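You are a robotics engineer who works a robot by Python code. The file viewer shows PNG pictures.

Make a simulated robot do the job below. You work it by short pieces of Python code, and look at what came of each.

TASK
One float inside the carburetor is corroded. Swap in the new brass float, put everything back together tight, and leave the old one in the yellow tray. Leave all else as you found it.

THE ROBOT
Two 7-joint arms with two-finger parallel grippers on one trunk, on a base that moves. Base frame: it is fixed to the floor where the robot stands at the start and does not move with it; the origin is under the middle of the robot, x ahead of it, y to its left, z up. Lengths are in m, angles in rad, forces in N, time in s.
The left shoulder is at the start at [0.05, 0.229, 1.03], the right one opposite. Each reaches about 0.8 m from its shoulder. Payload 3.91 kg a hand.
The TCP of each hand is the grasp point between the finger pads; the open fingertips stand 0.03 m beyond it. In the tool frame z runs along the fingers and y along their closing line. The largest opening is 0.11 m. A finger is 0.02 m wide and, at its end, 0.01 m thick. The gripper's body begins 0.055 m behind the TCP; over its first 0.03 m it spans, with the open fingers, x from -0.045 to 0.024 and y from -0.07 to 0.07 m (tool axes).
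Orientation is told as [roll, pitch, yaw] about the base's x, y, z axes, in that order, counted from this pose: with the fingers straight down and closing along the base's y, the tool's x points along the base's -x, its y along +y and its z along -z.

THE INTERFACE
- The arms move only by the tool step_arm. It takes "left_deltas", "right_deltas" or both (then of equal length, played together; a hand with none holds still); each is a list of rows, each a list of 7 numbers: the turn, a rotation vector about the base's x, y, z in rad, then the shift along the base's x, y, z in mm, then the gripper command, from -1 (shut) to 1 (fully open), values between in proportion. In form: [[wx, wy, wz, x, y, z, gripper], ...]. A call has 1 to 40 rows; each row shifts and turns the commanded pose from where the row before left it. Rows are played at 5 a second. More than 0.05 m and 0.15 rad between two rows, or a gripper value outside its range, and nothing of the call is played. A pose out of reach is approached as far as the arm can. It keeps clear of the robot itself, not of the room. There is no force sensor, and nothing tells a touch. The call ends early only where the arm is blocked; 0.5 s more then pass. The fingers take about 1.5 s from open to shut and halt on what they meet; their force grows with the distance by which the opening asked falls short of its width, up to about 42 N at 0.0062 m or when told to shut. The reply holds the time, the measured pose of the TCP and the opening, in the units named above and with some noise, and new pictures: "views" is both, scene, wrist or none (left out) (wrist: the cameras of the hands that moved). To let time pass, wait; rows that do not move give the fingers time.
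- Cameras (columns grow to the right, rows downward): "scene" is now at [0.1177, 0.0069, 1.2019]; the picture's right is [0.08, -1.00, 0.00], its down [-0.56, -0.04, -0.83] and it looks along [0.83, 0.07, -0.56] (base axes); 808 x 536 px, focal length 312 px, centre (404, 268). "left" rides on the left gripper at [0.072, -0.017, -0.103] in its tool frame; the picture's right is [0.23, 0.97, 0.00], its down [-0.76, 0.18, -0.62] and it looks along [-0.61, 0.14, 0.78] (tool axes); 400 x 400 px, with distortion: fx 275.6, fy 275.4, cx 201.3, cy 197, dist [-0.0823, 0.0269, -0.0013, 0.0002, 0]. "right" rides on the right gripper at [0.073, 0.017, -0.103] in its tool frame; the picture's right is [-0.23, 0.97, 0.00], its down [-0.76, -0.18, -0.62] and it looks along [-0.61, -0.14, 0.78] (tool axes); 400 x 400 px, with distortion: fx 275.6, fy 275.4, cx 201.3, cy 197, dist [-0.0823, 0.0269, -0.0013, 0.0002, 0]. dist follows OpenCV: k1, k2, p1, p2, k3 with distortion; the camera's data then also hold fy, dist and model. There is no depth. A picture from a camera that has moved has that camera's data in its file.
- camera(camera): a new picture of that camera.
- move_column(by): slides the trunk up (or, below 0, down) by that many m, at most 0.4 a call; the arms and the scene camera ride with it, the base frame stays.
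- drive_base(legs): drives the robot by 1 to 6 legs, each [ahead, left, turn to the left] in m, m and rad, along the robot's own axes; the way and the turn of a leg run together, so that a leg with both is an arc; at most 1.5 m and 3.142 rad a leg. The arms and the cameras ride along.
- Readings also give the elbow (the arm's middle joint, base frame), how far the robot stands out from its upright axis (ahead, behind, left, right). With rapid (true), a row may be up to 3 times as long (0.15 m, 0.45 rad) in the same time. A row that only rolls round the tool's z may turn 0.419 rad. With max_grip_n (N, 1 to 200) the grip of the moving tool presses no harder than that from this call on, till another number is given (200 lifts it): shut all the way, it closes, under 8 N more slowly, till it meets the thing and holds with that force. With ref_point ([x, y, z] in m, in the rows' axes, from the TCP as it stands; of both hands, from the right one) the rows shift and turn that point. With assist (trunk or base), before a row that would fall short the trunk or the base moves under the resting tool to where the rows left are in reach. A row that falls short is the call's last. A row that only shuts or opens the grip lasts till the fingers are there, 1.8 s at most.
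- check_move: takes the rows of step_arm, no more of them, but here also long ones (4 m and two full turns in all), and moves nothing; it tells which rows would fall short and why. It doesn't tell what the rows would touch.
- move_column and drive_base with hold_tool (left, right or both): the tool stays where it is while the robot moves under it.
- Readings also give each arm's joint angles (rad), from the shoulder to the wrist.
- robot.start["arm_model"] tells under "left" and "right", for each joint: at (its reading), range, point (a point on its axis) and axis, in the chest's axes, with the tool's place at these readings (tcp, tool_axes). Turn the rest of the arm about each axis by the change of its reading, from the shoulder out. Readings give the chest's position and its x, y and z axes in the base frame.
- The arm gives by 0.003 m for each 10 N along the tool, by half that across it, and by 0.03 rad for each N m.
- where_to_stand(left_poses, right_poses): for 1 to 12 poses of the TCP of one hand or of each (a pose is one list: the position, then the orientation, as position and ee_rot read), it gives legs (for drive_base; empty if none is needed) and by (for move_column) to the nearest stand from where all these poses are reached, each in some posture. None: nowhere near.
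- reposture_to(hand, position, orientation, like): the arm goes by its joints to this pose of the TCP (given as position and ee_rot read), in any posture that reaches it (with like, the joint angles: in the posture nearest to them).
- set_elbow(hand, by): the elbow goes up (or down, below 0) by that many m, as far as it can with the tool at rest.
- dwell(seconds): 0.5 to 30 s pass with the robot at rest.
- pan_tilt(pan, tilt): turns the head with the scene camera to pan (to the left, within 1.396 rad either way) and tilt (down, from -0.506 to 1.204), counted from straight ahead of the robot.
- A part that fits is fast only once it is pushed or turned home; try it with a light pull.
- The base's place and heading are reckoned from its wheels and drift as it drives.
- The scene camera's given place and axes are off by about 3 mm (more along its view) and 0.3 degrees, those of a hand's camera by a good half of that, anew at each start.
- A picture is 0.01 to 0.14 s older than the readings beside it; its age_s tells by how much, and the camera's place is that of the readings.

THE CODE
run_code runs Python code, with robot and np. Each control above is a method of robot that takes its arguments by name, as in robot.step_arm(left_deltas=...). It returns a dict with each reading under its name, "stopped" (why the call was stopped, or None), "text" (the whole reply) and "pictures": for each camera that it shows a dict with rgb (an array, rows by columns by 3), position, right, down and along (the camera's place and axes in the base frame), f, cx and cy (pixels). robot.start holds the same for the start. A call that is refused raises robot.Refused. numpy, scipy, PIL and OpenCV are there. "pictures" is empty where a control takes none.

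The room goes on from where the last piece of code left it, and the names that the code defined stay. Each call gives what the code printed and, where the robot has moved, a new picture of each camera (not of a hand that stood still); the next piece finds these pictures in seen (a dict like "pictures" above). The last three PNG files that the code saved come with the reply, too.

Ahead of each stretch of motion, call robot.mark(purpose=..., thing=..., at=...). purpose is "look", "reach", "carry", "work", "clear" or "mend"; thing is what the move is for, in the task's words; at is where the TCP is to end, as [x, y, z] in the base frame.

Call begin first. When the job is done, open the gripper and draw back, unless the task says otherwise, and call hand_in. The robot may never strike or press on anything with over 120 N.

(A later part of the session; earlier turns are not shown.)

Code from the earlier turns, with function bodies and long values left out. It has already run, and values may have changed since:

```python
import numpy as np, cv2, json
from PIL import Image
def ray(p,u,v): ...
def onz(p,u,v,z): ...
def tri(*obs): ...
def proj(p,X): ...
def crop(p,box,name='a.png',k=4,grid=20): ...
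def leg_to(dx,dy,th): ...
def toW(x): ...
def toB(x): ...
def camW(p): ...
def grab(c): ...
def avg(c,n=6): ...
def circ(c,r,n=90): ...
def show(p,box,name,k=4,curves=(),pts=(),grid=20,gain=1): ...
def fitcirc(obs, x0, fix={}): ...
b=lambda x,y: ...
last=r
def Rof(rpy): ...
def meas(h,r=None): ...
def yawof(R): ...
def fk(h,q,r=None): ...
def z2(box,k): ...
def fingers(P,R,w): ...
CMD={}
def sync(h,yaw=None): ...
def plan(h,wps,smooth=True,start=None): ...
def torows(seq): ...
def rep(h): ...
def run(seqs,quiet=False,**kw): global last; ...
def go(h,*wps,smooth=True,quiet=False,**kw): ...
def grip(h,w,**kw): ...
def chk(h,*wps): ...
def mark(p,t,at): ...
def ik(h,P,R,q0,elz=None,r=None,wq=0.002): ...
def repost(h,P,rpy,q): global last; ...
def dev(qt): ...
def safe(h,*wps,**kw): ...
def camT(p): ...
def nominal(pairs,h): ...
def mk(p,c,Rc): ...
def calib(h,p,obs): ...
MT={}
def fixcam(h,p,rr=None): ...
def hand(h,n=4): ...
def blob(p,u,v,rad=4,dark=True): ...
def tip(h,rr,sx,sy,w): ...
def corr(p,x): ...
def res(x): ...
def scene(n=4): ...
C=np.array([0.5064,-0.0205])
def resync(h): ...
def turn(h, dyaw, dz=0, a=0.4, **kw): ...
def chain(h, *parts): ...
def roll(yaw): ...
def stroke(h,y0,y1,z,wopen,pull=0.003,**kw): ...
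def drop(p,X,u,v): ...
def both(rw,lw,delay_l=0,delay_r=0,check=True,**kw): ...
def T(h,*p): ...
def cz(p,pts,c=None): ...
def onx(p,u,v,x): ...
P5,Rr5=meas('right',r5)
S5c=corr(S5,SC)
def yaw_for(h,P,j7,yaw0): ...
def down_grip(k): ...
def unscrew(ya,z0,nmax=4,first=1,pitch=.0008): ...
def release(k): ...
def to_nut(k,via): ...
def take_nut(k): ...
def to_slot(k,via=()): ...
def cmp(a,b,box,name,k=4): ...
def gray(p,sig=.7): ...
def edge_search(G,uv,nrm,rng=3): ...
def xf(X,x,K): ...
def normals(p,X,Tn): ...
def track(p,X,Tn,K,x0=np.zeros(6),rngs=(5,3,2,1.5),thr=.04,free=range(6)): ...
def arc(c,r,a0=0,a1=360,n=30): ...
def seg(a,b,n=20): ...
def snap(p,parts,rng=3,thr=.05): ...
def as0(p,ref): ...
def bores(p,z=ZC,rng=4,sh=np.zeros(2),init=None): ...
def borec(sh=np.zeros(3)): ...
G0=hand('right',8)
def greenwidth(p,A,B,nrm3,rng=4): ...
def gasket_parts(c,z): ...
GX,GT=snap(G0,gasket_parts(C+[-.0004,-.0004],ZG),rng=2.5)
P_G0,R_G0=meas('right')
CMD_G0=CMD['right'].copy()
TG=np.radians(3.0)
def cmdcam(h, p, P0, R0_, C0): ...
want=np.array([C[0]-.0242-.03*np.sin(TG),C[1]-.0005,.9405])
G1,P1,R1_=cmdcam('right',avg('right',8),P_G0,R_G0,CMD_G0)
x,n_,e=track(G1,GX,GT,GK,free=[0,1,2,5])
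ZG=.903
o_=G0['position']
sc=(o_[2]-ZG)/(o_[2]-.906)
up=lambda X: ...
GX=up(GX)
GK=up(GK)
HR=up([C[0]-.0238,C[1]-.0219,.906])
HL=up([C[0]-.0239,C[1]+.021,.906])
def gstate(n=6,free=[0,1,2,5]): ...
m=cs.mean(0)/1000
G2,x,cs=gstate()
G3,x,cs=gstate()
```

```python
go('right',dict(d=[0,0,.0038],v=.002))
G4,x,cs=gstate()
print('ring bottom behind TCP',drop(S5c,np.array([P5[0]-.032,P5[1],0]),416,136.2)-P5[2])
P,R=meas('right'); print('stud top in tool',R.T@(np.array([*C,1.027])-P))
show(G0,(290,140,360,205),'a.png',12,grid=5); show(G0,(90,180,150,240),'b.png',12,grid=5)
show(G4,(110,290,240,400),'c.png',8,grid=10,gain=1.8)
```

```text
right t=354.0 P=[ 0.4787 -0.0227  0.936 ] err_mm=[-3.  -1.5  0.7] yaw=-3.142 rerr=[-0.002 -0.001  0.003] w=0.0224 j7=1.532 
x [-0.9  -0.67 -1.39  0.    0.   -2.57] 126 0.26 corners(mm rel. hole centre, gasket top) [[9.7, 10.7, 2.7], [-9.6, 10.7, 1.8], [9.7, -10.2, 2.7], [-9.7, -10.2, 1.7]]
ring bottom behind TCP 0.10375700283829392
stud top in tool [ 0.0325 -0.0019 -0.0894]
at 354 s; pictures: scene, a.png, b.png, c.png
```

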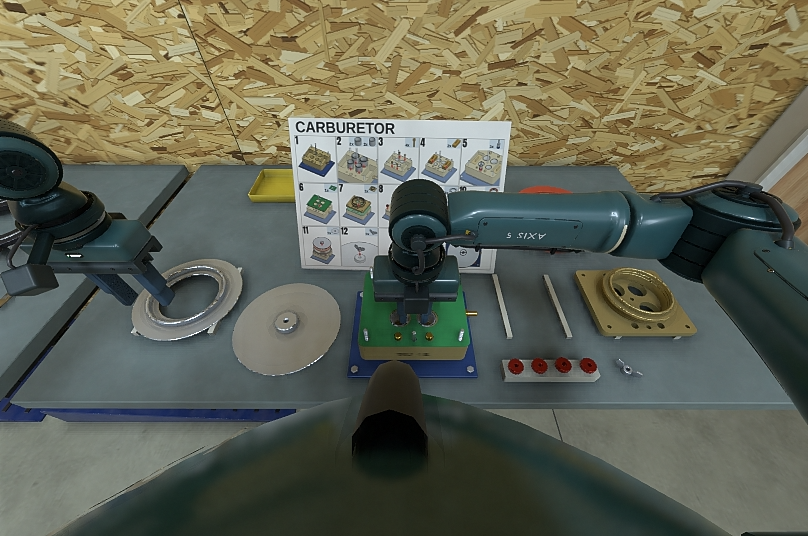

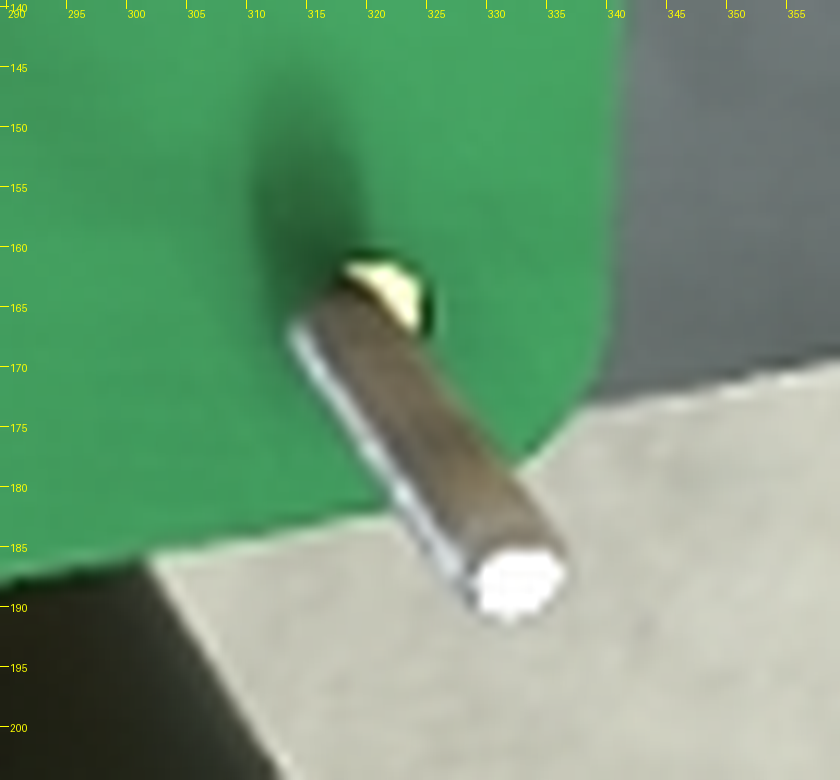

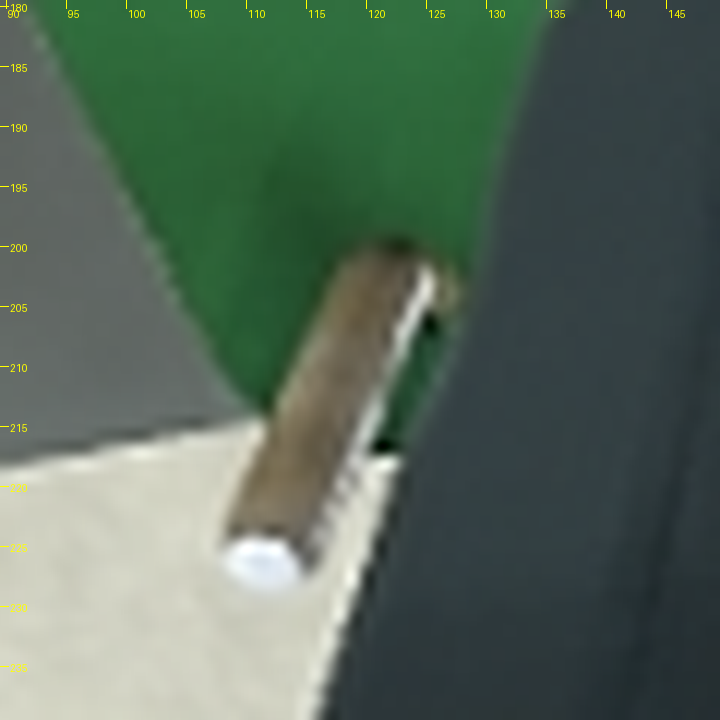

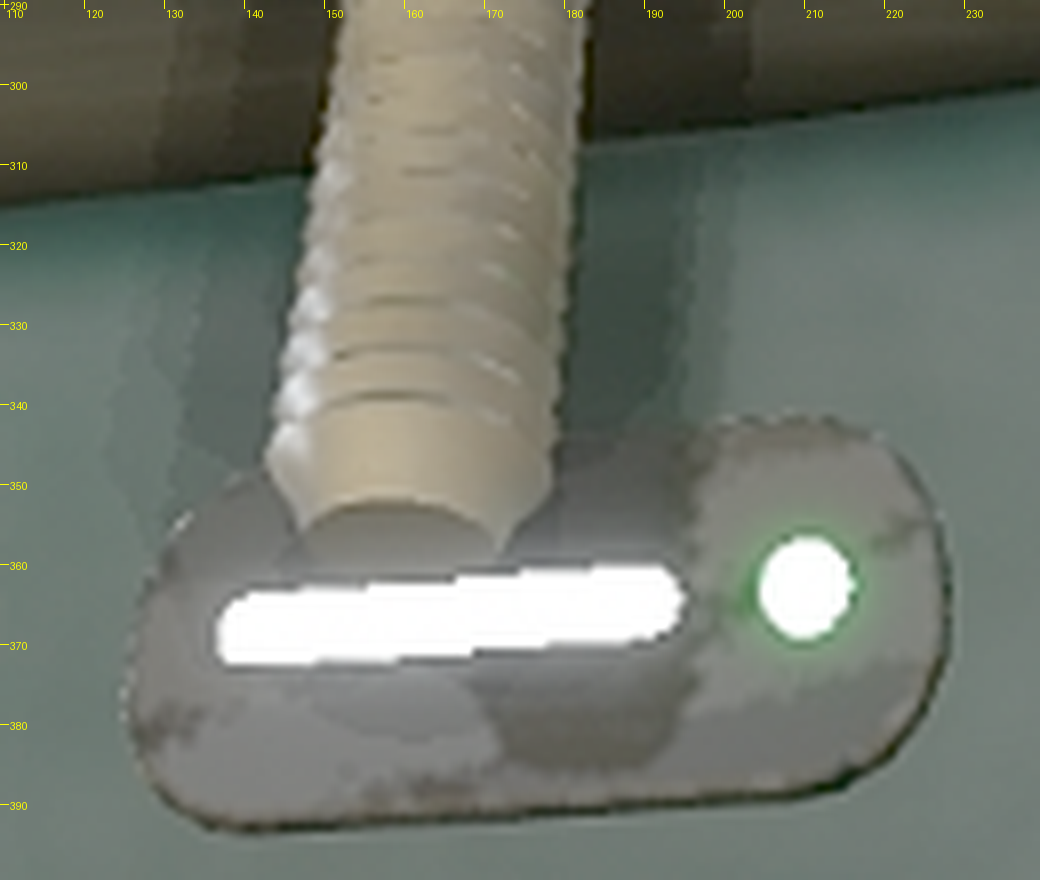

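```python
cmp(G2,G3,(110,230,240,400),'a.png',6)
for G in(G1,G2,G3,G4): print(np.round(track(G,GX,GT,GK,gstate.x if G is not G3 else gstate.x+[0,0,-.003,0,0,0],rngs=(3,2,1.5,1.5))[0]*1000,2))
zA=z2((290,140),12); zB=z2((90,180),12)
for z in(.90,.903,.906): print(z,onz(G0,*zA(345,330),z)-onz(G0,*zB(385,290),z))
for z in(.928,.931,.934): print(z,onz(G0,*zA(518,582),z),onz(G0,*zB(265,563),z),onz(G0,*zA(518,582),z)-onz(G0,*zB(265,563),z))
X=onz(G0,*zA(518,582),.931); print(drop(G0,X,*zA(345,325)))
```

```text
[-0.88 -0.37 -0.5  -0.13  8.35  0.21]
[-0.76 -0.49 -0.65 -1.16  7.69  0.56]
[-0.79 -0.56 -4.37 -3.69  9.51 -0.71]
[-0.87 -0.61 -1.47 -2.07  6.08 -1.4 ]
0.9 [ 0.0001 -0.1464  0.    ]
0.903 [ 0.0001 -0.1438  0.    ]
0.906 [ 0.0001 -0.1412  0.    ]
0.928 [ 0.4422 -0.0922  0.928 ] [0.4423 0.0531 0.928 ] [-0.0002 -0.1453  0.    ]
0.931 [ 0.4444 -0.091   0.931 ] [0.4445 0.0512 0.931 ] [-0.0002 -0.1422  0.    ]
0.934 [ 0.4466 -0.0898  0.934 ] [0.4468 0.0494 0.934 ] [-0.0002 -0.1391  0.    ]
0.9042217603912196
at 354 s; pictures: a.png
```

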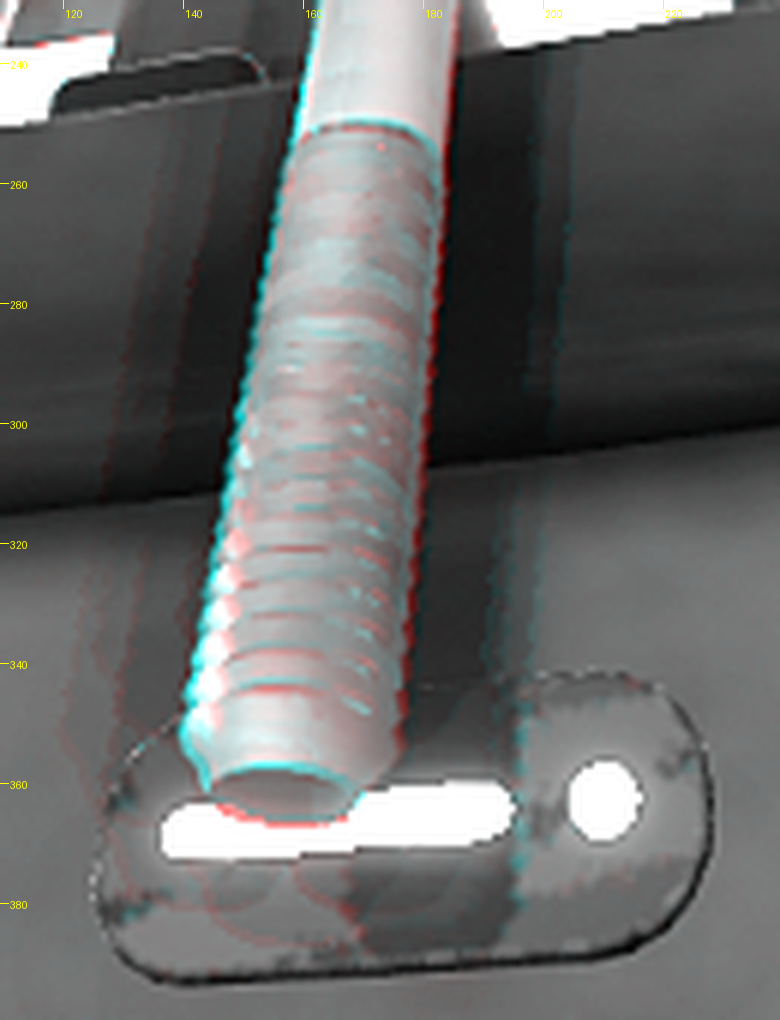

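```python
go('right',dict(d=[0,0,-.0013],n=1),smooth=False)
G5,x,cs=gstate()
grip('right',0.,max_grip_n=6)
G6,x,cs=gstate()
show(G6,(130,100,280,200),'b.png',8,gain=1.3,grid=10)
```

```text
right t=354.4 P=[ 0.4798 -0.0217  0.9349] err_mm=[-1.9 -0.5  0.9] yaw=-3.142 rerr=[-0.002 -0.001  0.003] w=0.0224 j7=1.532 
x [-0.85 -0.68 -1.85  0.    0.   -2.01] 126 0.19 corners(mm rel. hole centre, gasket top) [[9.7, 10.7, 1.9], [-9.7, 10.7, 0.9], [9.7, -10.2, 1.8], [-9.7, -10.2, 0.9]]
right t=355.2 P=[ 0.4811 -0.0207  0.9356] err_mm=[-0.6  0.5  1.6] yaw=-3.142 rerr=[ 0.004 -0.006  0.002] w=0.0182 j7=1.532 
x [-1.99 -1.43 -1.97  0.    0.   -0.09] 123 0.31 corners(mm rel. hole centre, gasket top) [[10.8, 13.6, 2.0], [-8.6, 13.6, 1.0], [10.9, -11.5, 2.0], [-8.5, -11.5, 1.0]]
at 355 s; pictures: scene, right, b.png
```

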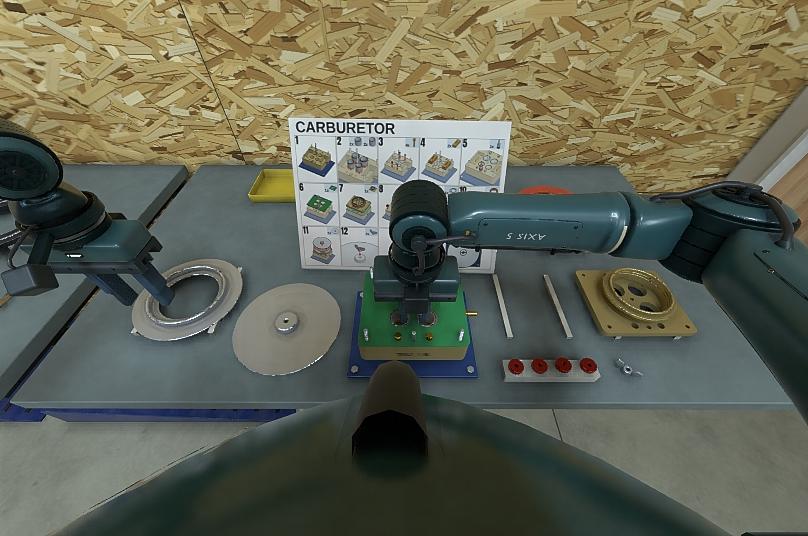

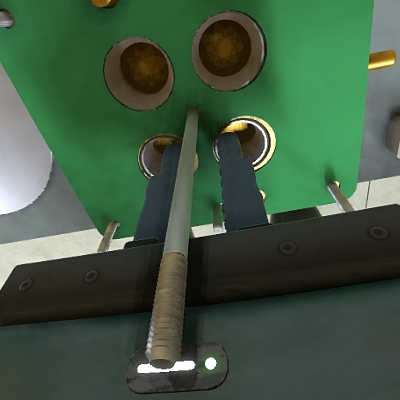

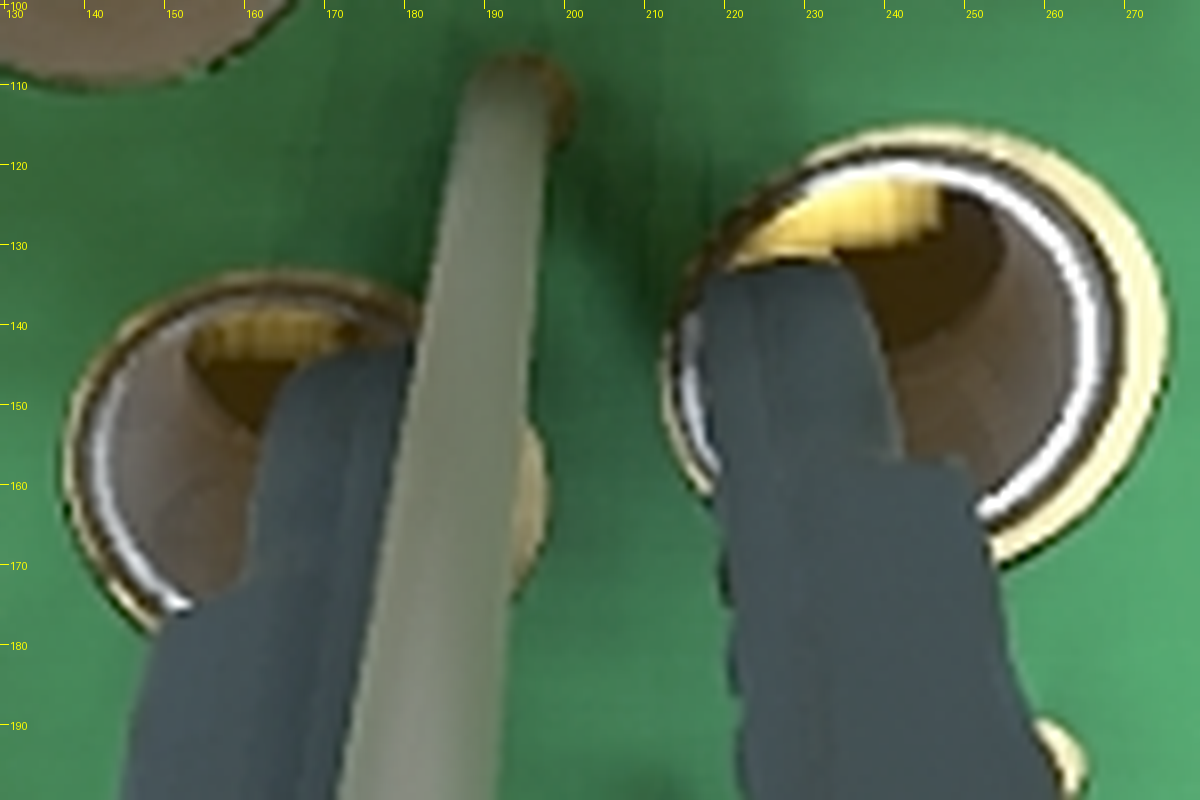

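```python
for i in range(7):
    go('right',dict(d=[0,0,.0012 if i==0 else .0004],n=1),smooth=False,max_grip_n=3)
    G7,x,cs=gstate(4)
    if last['right_width']<.0172: break
show(G7,(130,100,280,200),'b.png',8,gain=1.3,grid=10)
```

```text
right t=355.5 P=[ 0.4811 -0.0207  0.9356] err_mm=[-0.6  0.5  0.4] yaw=-3.142 rerr=[ 0.004 -0.006  0.002] w=0.0181 j7=1.532 
x [-2.01 -1.46 -0.75  0.    0.   -0.74] 123 0.27 corners(mm rel. hole centre, gasket top) [[10.8, 13.7, 2.0], [-8.6, 13.6, 1.0], [10.9, -11.5, 1.9], [-8.5, -11.6, 1.0]]
right t=355.8 P=[ 0.4811 -0.0207  0.9356] err_mm=[-0.6  0.5 -0. ] yaw=-3.142 rerr=[ 0.004 -0.006  0.002] w=0.0181 j7=1.532 
x [-2.07 -1.45 -0.42  0.    0.   -0.22] 123 0.3 corners(mm rel. hole centre, gasket top) [[10.9, 13.7, 2.0], [-8.5, 13.6, 1.1], [10.9, -11.5, 2.0], [-8.5, -11.5, 1.1]]
right t=356.1 P=[ 0.4811 -0.0207  0.9357] err_mm=[-0.6  0.5 -0.3] yaw=-3.142 rerr=[ 0.004 -0.006  0.002] w=0.0179 j7=1.532 
x [-2.11 -1.42  0.05  0.    0.    0.64] 125 0.27 corners(mm rel. hole centre, gasket top) [[10.9, 13.8, 2.0], [-8.5, 13.7, 1.0], [11.0, -11.6, 1.9], [-8.4, -11.6, 1.0]]
right t=356.4 P=[ 0.4811 -0.0207  0.9357] err_mm=[-0.6  0.5 -0.7] yaw=-3.142 rerr=[ 0.003 -0.007  0.002] w=0.0179 j7=1.534 
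x [-2.11 -1.43  0.41  0.    0.    0.36] 123 0.28 corners(mm rel. hole centre, gasket top) [[10.9, 13.8, 2.0], [-8.5, 13.7, 1.1], [11.0, -11.6, 2.0], [-8.4, -11.6, 1.0]]
right t=356.7 P=[ 0.4812 -0.0206  0.9357] err_mm=[-0.5  0.6 -1.1] yaw=-3.142 rerr=[ 0.003 -0.007  0.002] w=0.0179 j7=1.534 
x [-2.11 -1.45  0.78  0.    0.    0.39] 125 0.31 corners(mm rel. hole centre, gasket top) [[10.9, 13.8, 2.0], [-8.5, 13.8, 1.1], [11.0, -11.6, 2.0], [-8.4, -11.6, 1.1]]
right t=357.0 P=[ 0.4812 -0.0206  0.9357] err_mm=[-0.5  0.6 -1.5] yaw=-3.142 rerr=[ 0.003 -0.007  0.002] w=0.0179 j7=1.534 
x [-2.14 -1.48  1.16  0.    0.    0.24] 125 0.3 corners(mm rel. hole centre, gasket top) [[10.9, 13.8, 2.1], [-8.5, 13.8, 1.1], [11.0, -11.6, 2.0], [-8.4, -11.6, 1.1]]
right t=358.2 P=[ 0.4804 -0.0212  0.9377] err_mm=[-1.4 -0.   0.1] yaw=-3.142 rerr=[0.001 0.004 0.002] w=0.006 j7=1.527 
x [-1.63 -0.51 -1.38  0.    0.    2.54] 121 0.26 corners(mm rel. hole centre, gasket top) [[10.4, 18.9, 5.0], [-9.0, 18.8, 4.1], [10.6, -18.4, 5.0], [-8.8, -18.5, 4.0]]
at 358 s; pictures: scene, right, b.png
```

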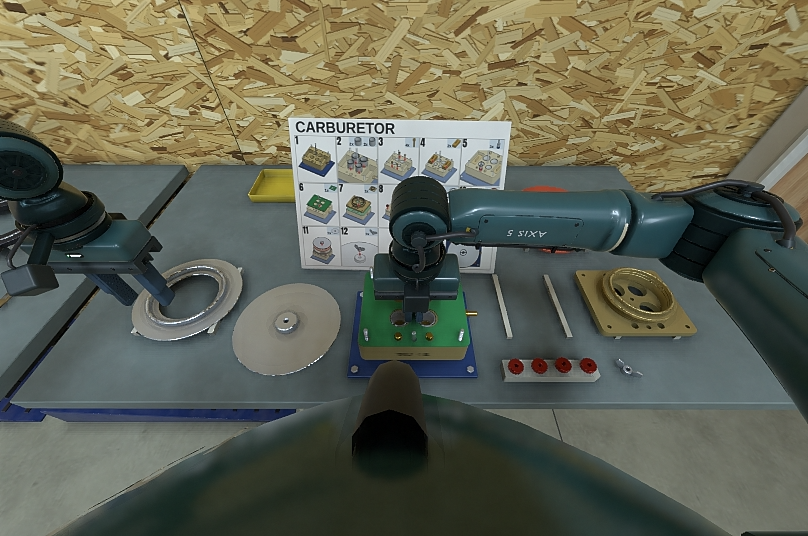

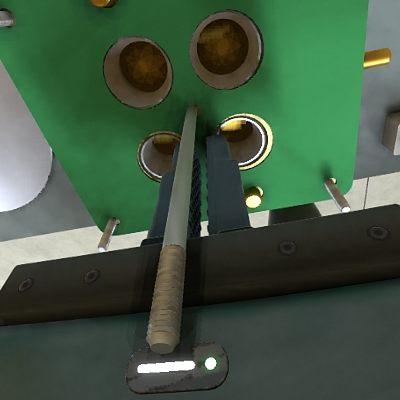

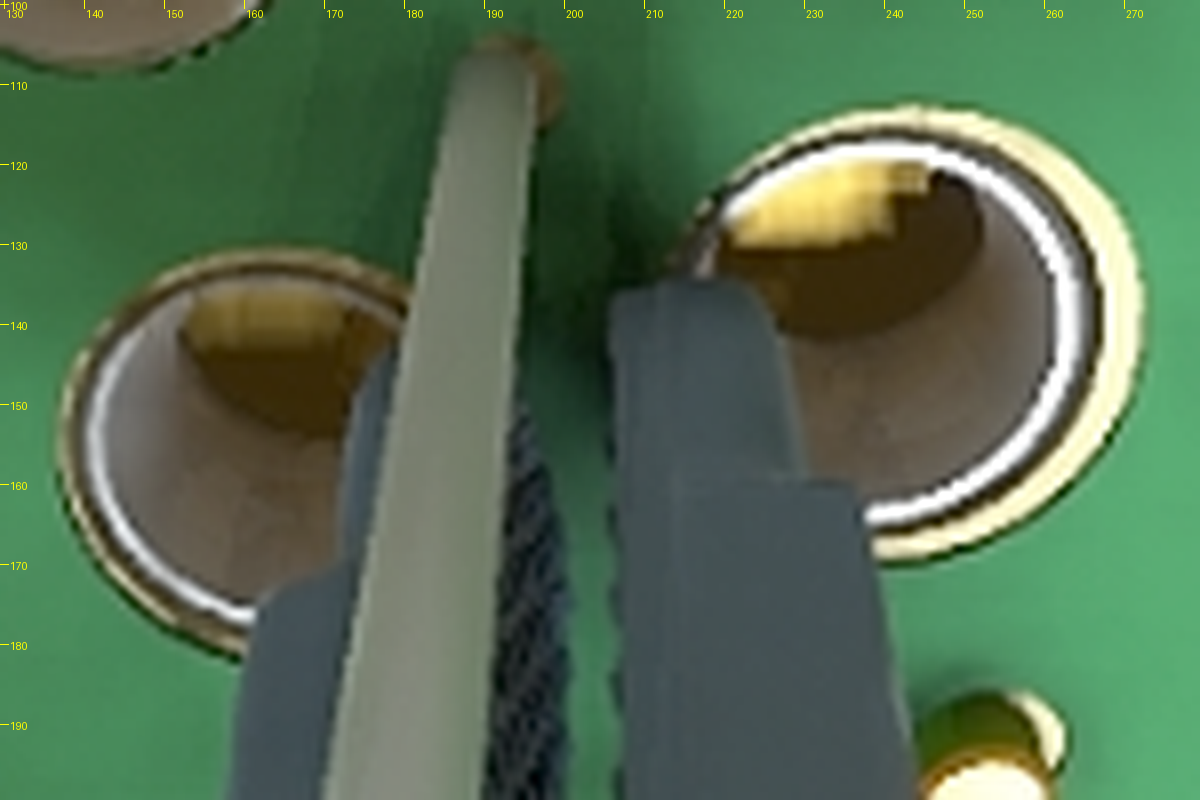

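```python
mark('mend','gasket',[.479,-.021,.936])
grip('right',.0178,max_grip_n=200)
G8,x,cs=gstate(4)
m=cs.mean(0)/1000
go('right',dict(d=[-m[0]-.0004,-m[1],0],n=1),smooth=False)
G8,x,cs=gstate(4)
go('right',dict(d=[0,0,-(cs[1,2]-.6)/1000],v=.0015))
G9,x,cs=gstate()
show(G9,(130,100,280,200),'b.png',8,gain=1.3,grid=10)
```

```text
right t=359.4 P=[ 0.4802 -0.0215  0.9377] err_mm=[-1.5 -0.3  0.1] yaw=-3.142 rerr=[0.001 0.004 0.002] w=0.0181 j7=1.527 
x [-1.57 -0.11 -1.43  0.    0.    2.13] 126 0.22 corners(mm rel. hole centre, gasket top) [[10.3, 12.4, 5.1], [-9.1, 12.4, 4.1], [10.5, -12.8, 5.0], [-8.9, -12.8, 4.1]]
right t=359.9 P=[ 0.4803 -0.0223  0.9383] err_mm=[-0.3 -1.4  0.7] yaw=-3.142 rerr=[0.001 0.004 0.002] w=0.0181 j7=1.529 
x [-1.61  0.01 -1.56  0.    0.    0.75] 127 0.21 corners(mm rel. hole centre, gasket top) [[9.3, 12.5, 5.2], [-10.1, 12.4, 4.2], [9.4, -12.7, 5.2], [-10.0, -12.8, 4.2]]
right t=361.0 P=[ 0.4784 -0.0229  0.9352] err_mm=[-2.2 -1.9  1.2] yaw=-3.142 rerr=[0.001 0.004 0.002] w=0.0181 j7=1.529 
x [-1.44  0.19 -2.17  0.    0.    1.16] 123 0.22 corners(mm rel. hole centre, gasket top) [[9.1, 12.3, 2.2], [-10.3, 12.3, 1.2], [9.2, -12.9, 2.1], [-10.2, -12.9, 1.2]]
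at 361 s; pictures: scene, right, b.png
```

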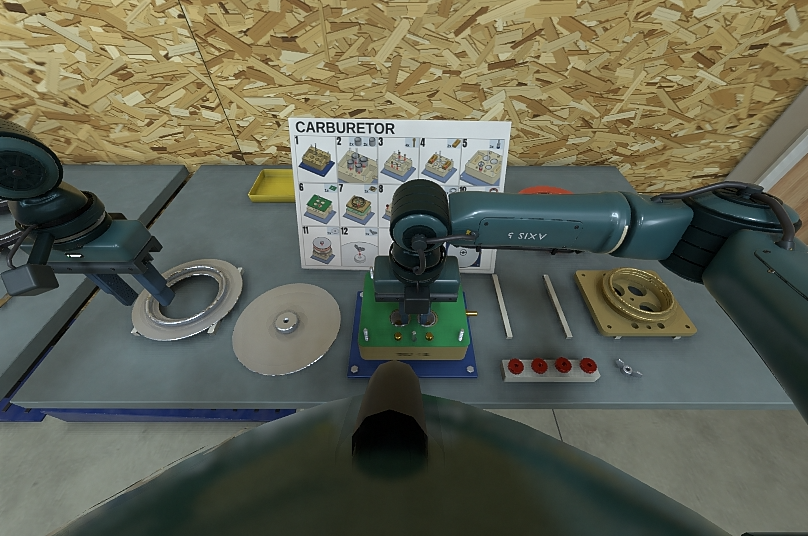

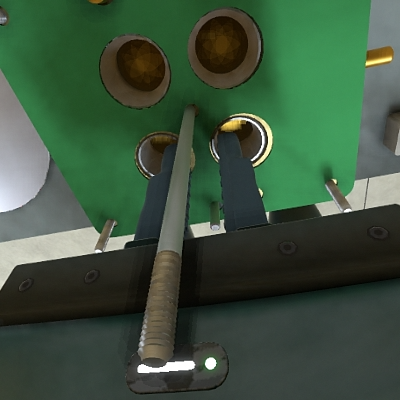

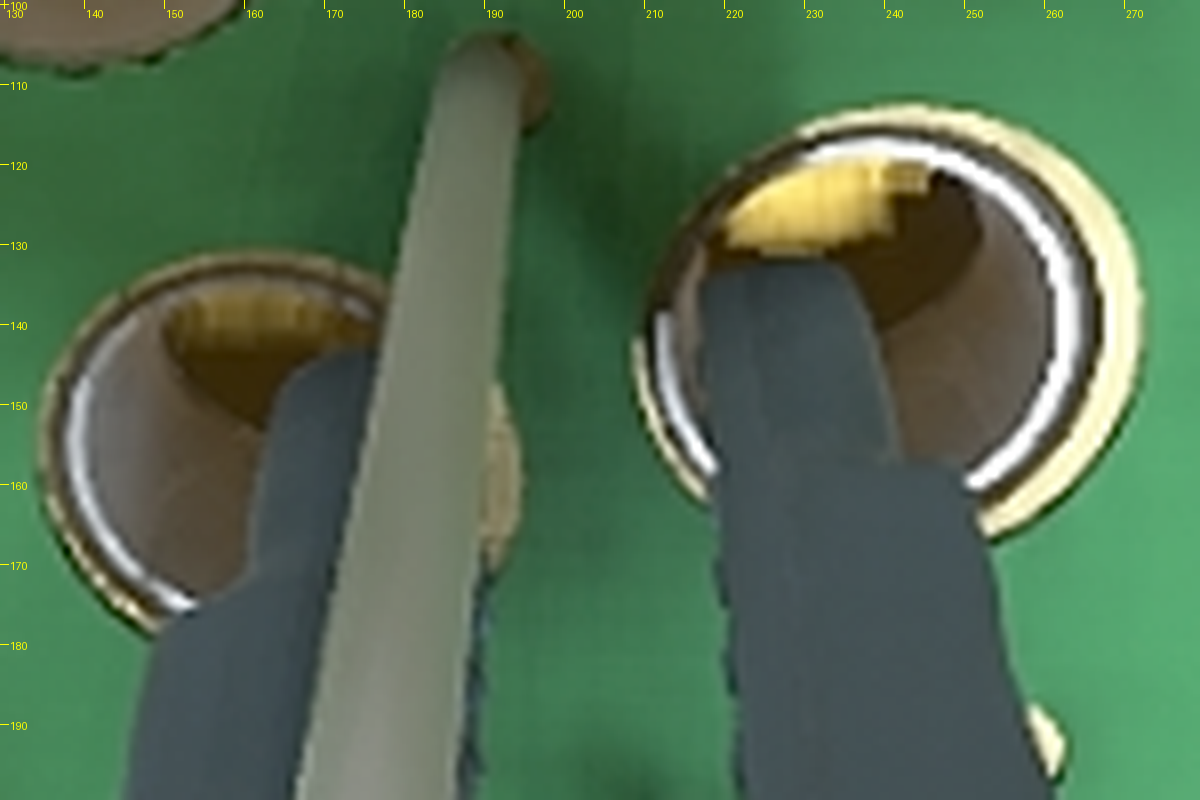

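```python
import inspect
G,x,o=gstate()
show(G,(100,130,340,330),'a.png',4,gain=1.3)
S=scene(3)
print(proj(S,np.array([[C[0],C[1],0.905]])))
show(S,(330,130,530,300),'b.png',5,gain=1.2)
Image.fromarray(G['rgb'].astype(np.uint8)).resize((800,800)).save('c.png')
print(last['right_width'],meas('right')[0])
```

```text
x [-1.47  0.2  -2.2   0.    0.    1.78] 121 0.22 corners(mm rel. hole centre, gasket top) [[9.1, 12.3, 2.2], [-10.3, 12.3, 1.2], [9.3, -12.9, 2.2], [-10.1, -12.9, 1.2]]
[[412.8269 305.5709]]
0.0181 [ 0.4784 -0.0229  0.9352]
at 361 s; pictures: a.png, b.png, c.png
```

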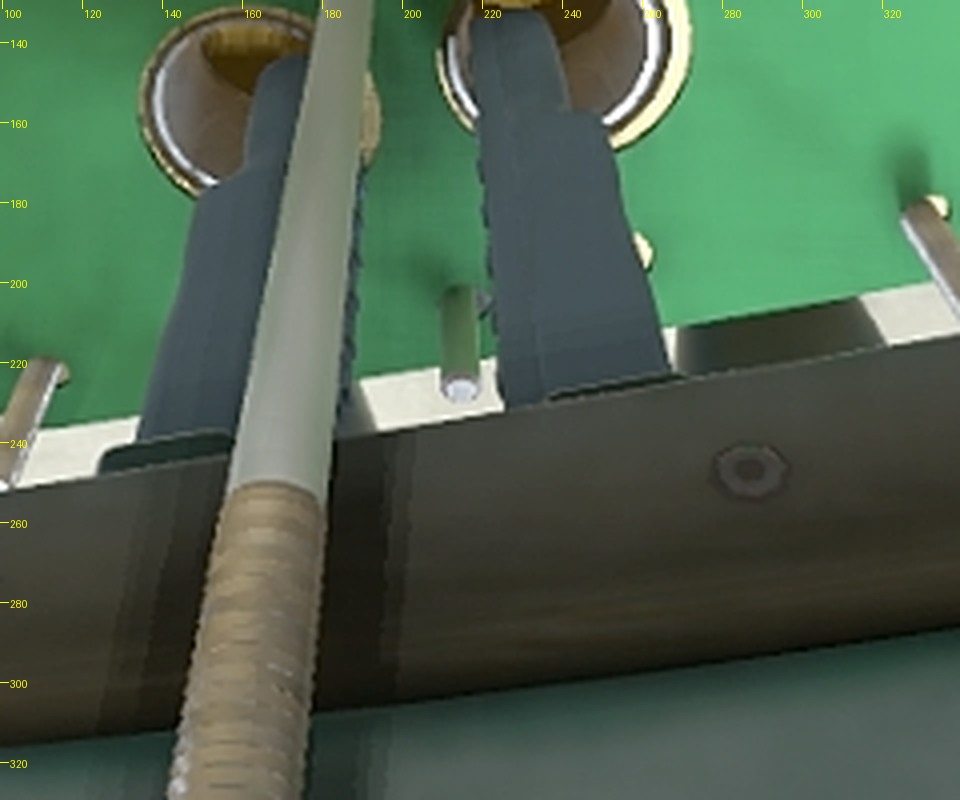

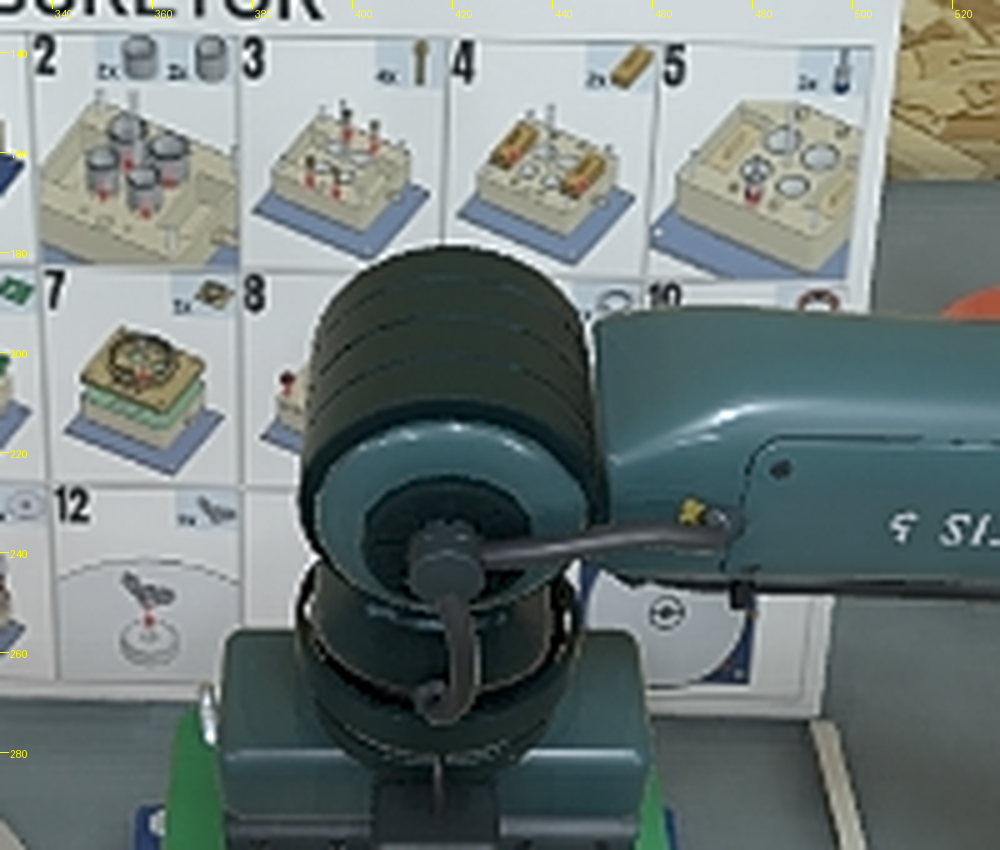

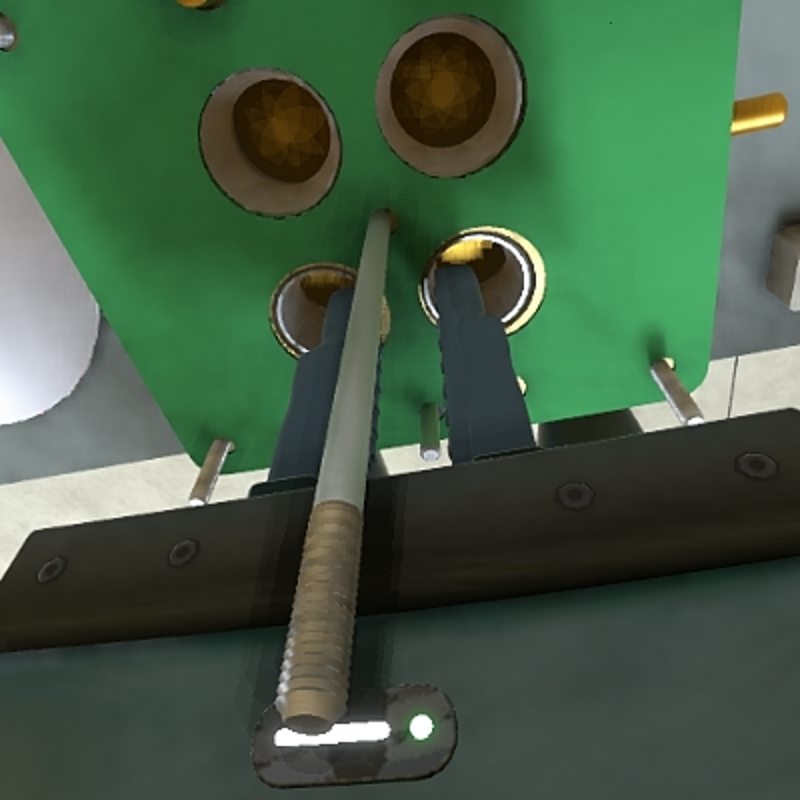

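```python
mark('reach','gasket',[0.4784,-0.022,0.935])
grip('right',0.0,max_grip_n=6)
G,x,o=gstate()
print(last['right_width'],meas('right')[0])
show(G,(120,100,290,200),'a.png',6,gain=1.3)
```

```text
right t=362.0 P=[ 0.4788 -0.0227  0.9353] err_mm=[-1.8 -1.7  1.3] yaw=-3.142 rerr=[-0.001  0.002 -0.001] w=0.0141 j7=1.531 
x [-2.43 -0.11 -2.15  0.    0.    3.27] 121 0.36 corners(mm rel. hole centre, gasket top) [[10.0, 14.6, 2.1], [-9.3, 14.6, 1.2], [10.3, -14.5, 2.1], [-9.1, -14.6, 1.2]]
0.0141 [ 0.4788 -0.0227  0.9353]
at 362 s; pictures: scene, right, a.png
```

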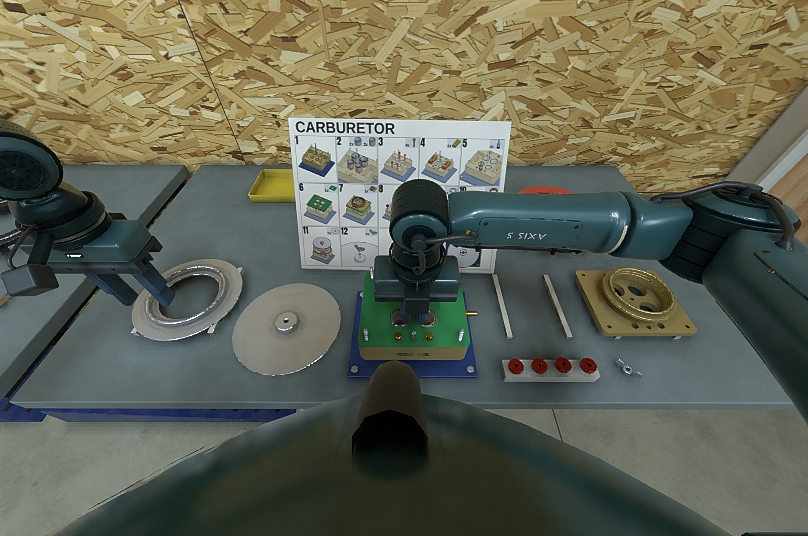

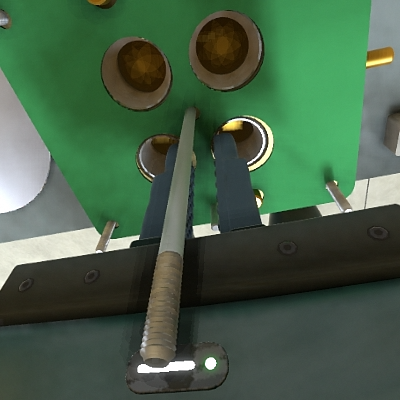

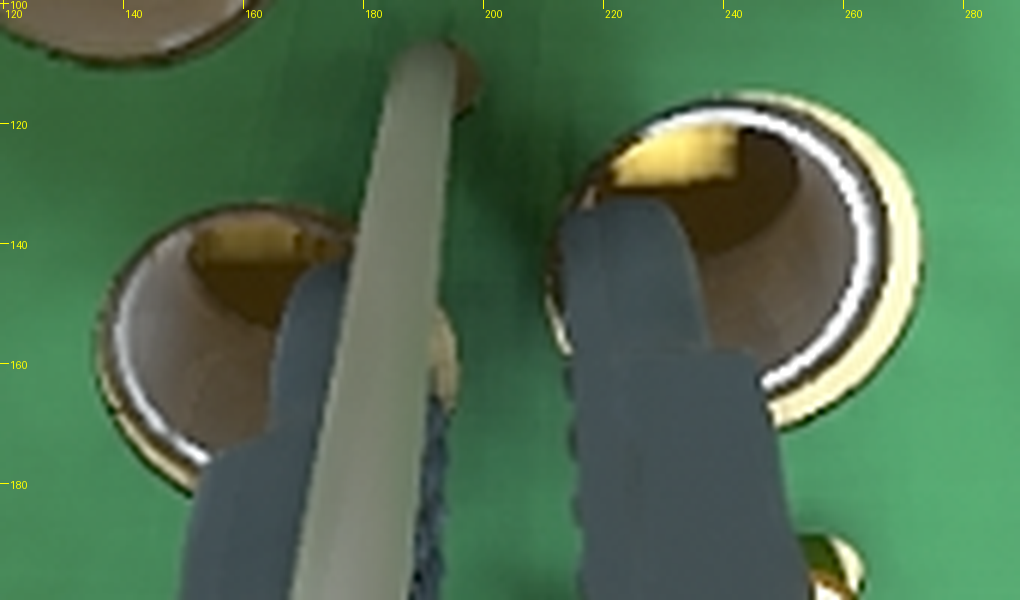

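```python
mark('carry','gasket',[0.4788,-0.022,1.08])
go('right',dict(d=[0,0,0.005],v=0.002),max_grip_n=10)
G,x,o=gstate(free=[0,1,2,3,4,5])
print(last['right_width'],meas('right')[0])
show(G,(120,100,290,200),'a.png',6,gain=1.3)
S=scene(3)
show(S,(345,265,485,385),'b.png',7,gain=1.2)
```

```text
right t=363.6 P=[ 0.4789 -0.022   0.9401] err_mm=[-1.7 -1.1  1.1] yaw=-3.142 rerr=[ 0.002 -0.004 -0.001] w=0.0003 j7=1.539 
x [-1.91  0.2  -1.25 -6.39  9.71  0.95] 119 0.28 corners(mm rel. hole centre, gasket top) [[9.5, 21.2, 5.9], [-9.8, 21.1, 4.9], [9.7, -21.8, 6.1], [-9.7, -21.8, 5.2]]
0.0003 [ 0.4789 -0.022   0.9401]
at 364 s; pictures: scene, right, a.png, b.png
```

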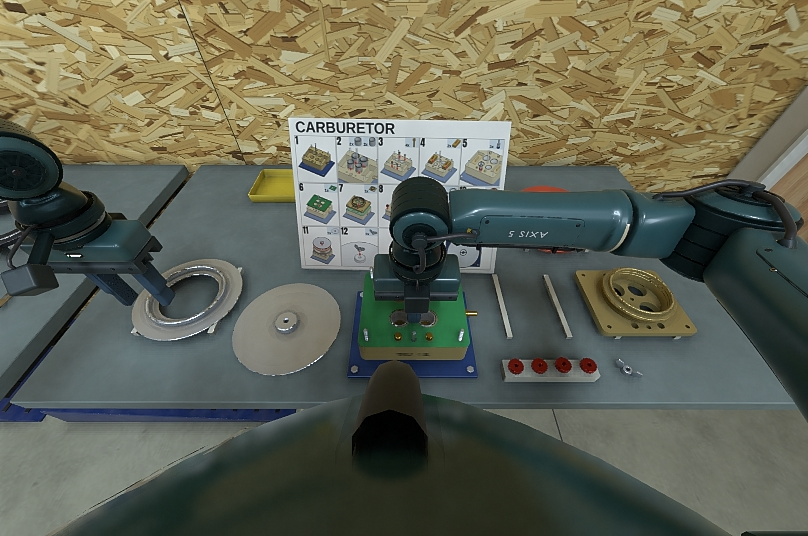

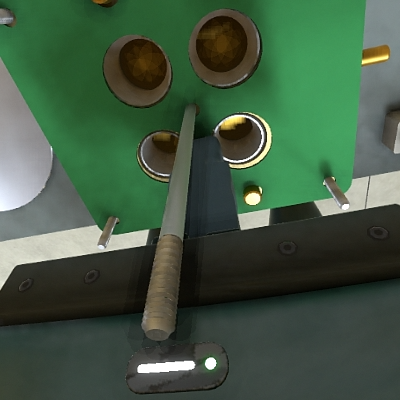

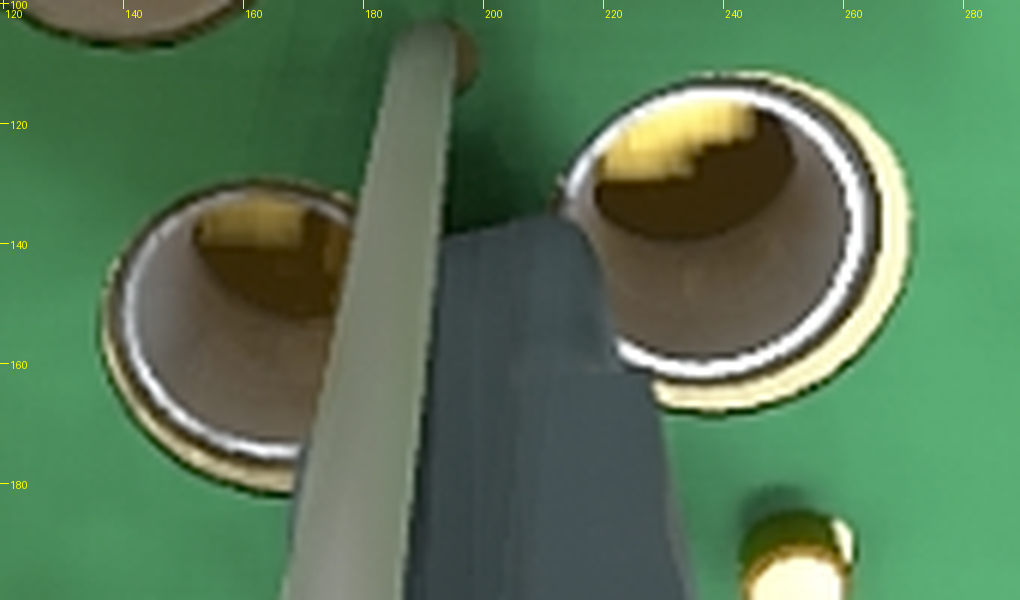

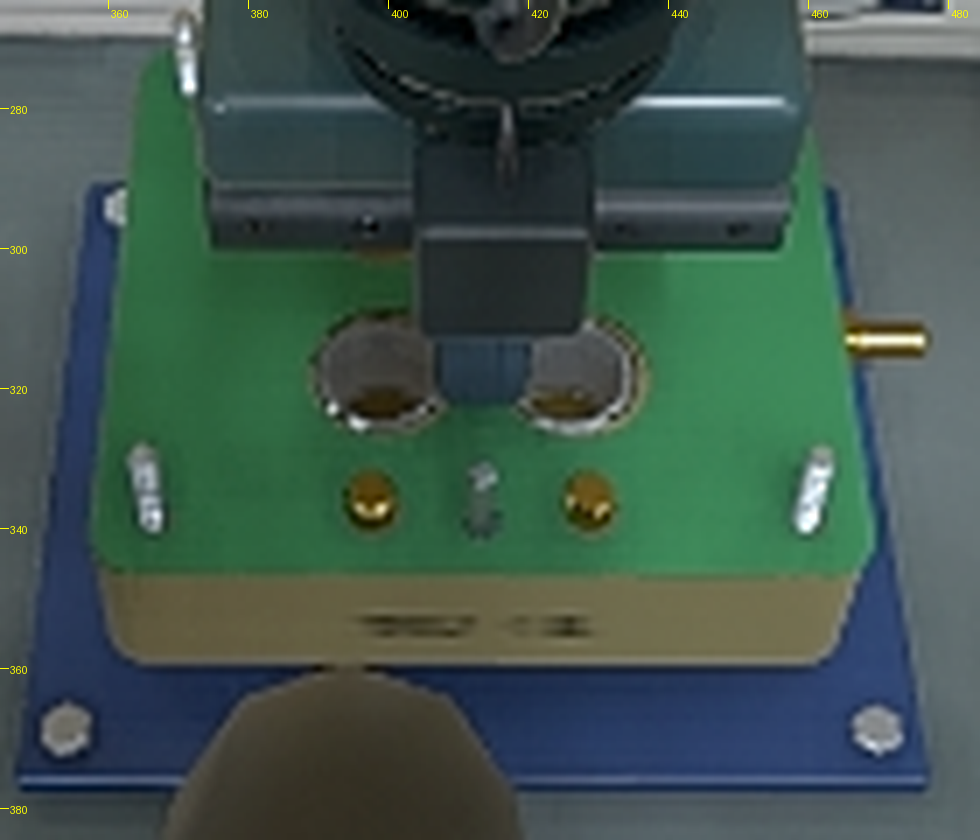

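```python
G=hand('right',10)
show(G,(90,0,280,120),'a.png',6,gain=1.4)
S=scene(8)
show(S,(296,136,420,232),'b.png',9,gain=1.0)
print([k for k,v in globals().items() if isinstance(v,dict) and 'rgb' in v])
```

```text
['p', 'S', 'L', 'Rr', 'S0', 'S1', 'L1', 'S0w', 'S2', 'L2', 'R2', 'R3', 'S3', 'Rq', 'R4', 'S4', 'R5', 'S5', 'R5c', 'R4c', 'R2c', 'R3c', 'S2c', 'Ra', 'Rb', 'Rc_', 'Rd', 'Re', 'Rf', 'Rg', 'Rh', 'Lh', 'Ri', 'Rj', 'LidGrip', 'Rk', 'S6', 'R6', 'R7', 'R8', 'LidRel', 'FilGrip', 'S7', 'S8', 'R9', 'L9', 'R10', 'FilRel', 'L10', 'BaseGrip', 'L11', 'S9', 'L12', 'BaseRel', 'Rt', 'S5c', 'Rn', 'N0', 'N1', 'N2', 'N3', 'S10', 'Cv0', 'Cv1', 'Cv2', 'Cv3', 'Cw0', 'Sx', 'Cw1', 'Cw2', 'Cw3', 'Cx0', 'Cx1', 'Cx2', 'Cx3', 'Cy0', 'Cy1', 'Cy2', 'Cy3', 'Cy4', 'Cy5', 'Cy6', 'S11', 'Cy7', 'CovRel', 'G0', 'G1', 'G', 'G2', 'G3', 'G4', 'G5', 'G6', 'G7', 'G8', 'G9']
at 364 s; pictures: a.png, b.png
```

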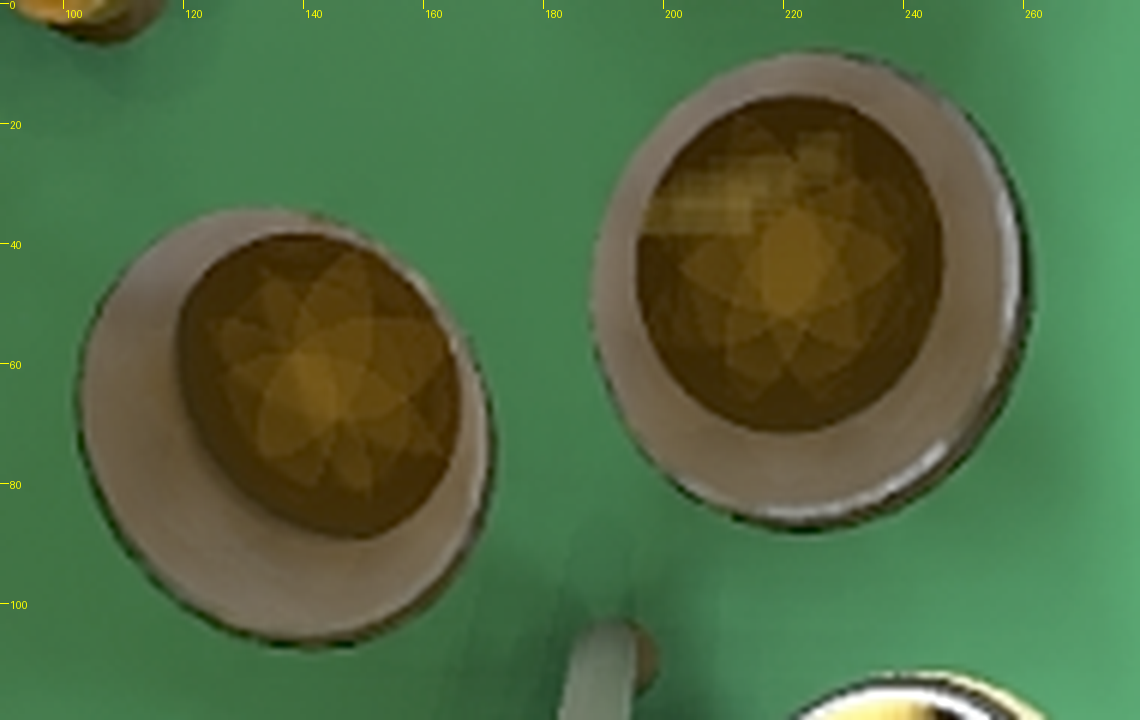

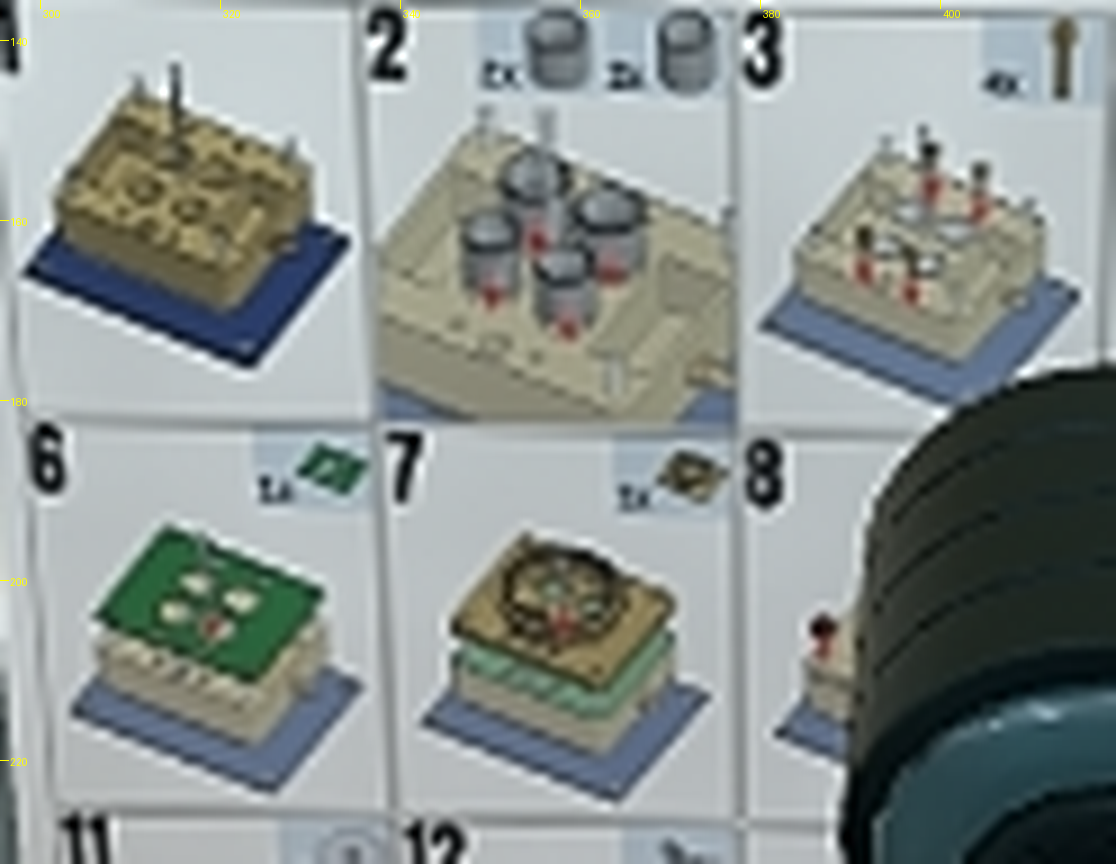

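```python
import cv2
print(HR,HL,GK)
def ortho(p,c,z,half,name=None,res=0.0001,gain=1.3):
    n=int(2*half/res); a=np.linspace(half,-half,n)
    X,Y=np.meshgrid(c[0]+a,c[1]+a,indexing='ij')
    uv=proj(p,np.c_[X.ravel(),Y.ravel(),np.full(X.size,z)]).astype(np.float32)
    im=cv2.remap((255*(p['rgb']/255.)**(1/gain)).astype(np.float32),uv[:,0].reshape(n,n),uv[:,1].reshape(n,n),cv2.INTER_CUBIC)
    im=np.clip(im,0,255).astype(np.uint8)
    if name: Image.fromarray(im).save(name)
    return im
Gn,x,o=gstate(10)
ortho(Gn,C,HR[2]+x[2],0.05,'a.png')
ortho(G0,C,HR[2],0.11,'b.png',res=0.0002)
```

```text
[ 0.4814 -0.0425  0.903 ] [0.4813 0.0012 0.903 ] [ 0.5053 -0.0206  0.903 ]
x [-1.9   0.2  -1.26 -6.39  9.71  0.98] 119 0.29 corners(mm rel. hole centre, gasket top) [[9.5, 21.2, 5.9], [-9.8, 21.1, 4.9], [9.7, -21.8, 6.1], [-9.7, -21.8, 5.2]]
at 364 s; pictures: a.png, b.png
```

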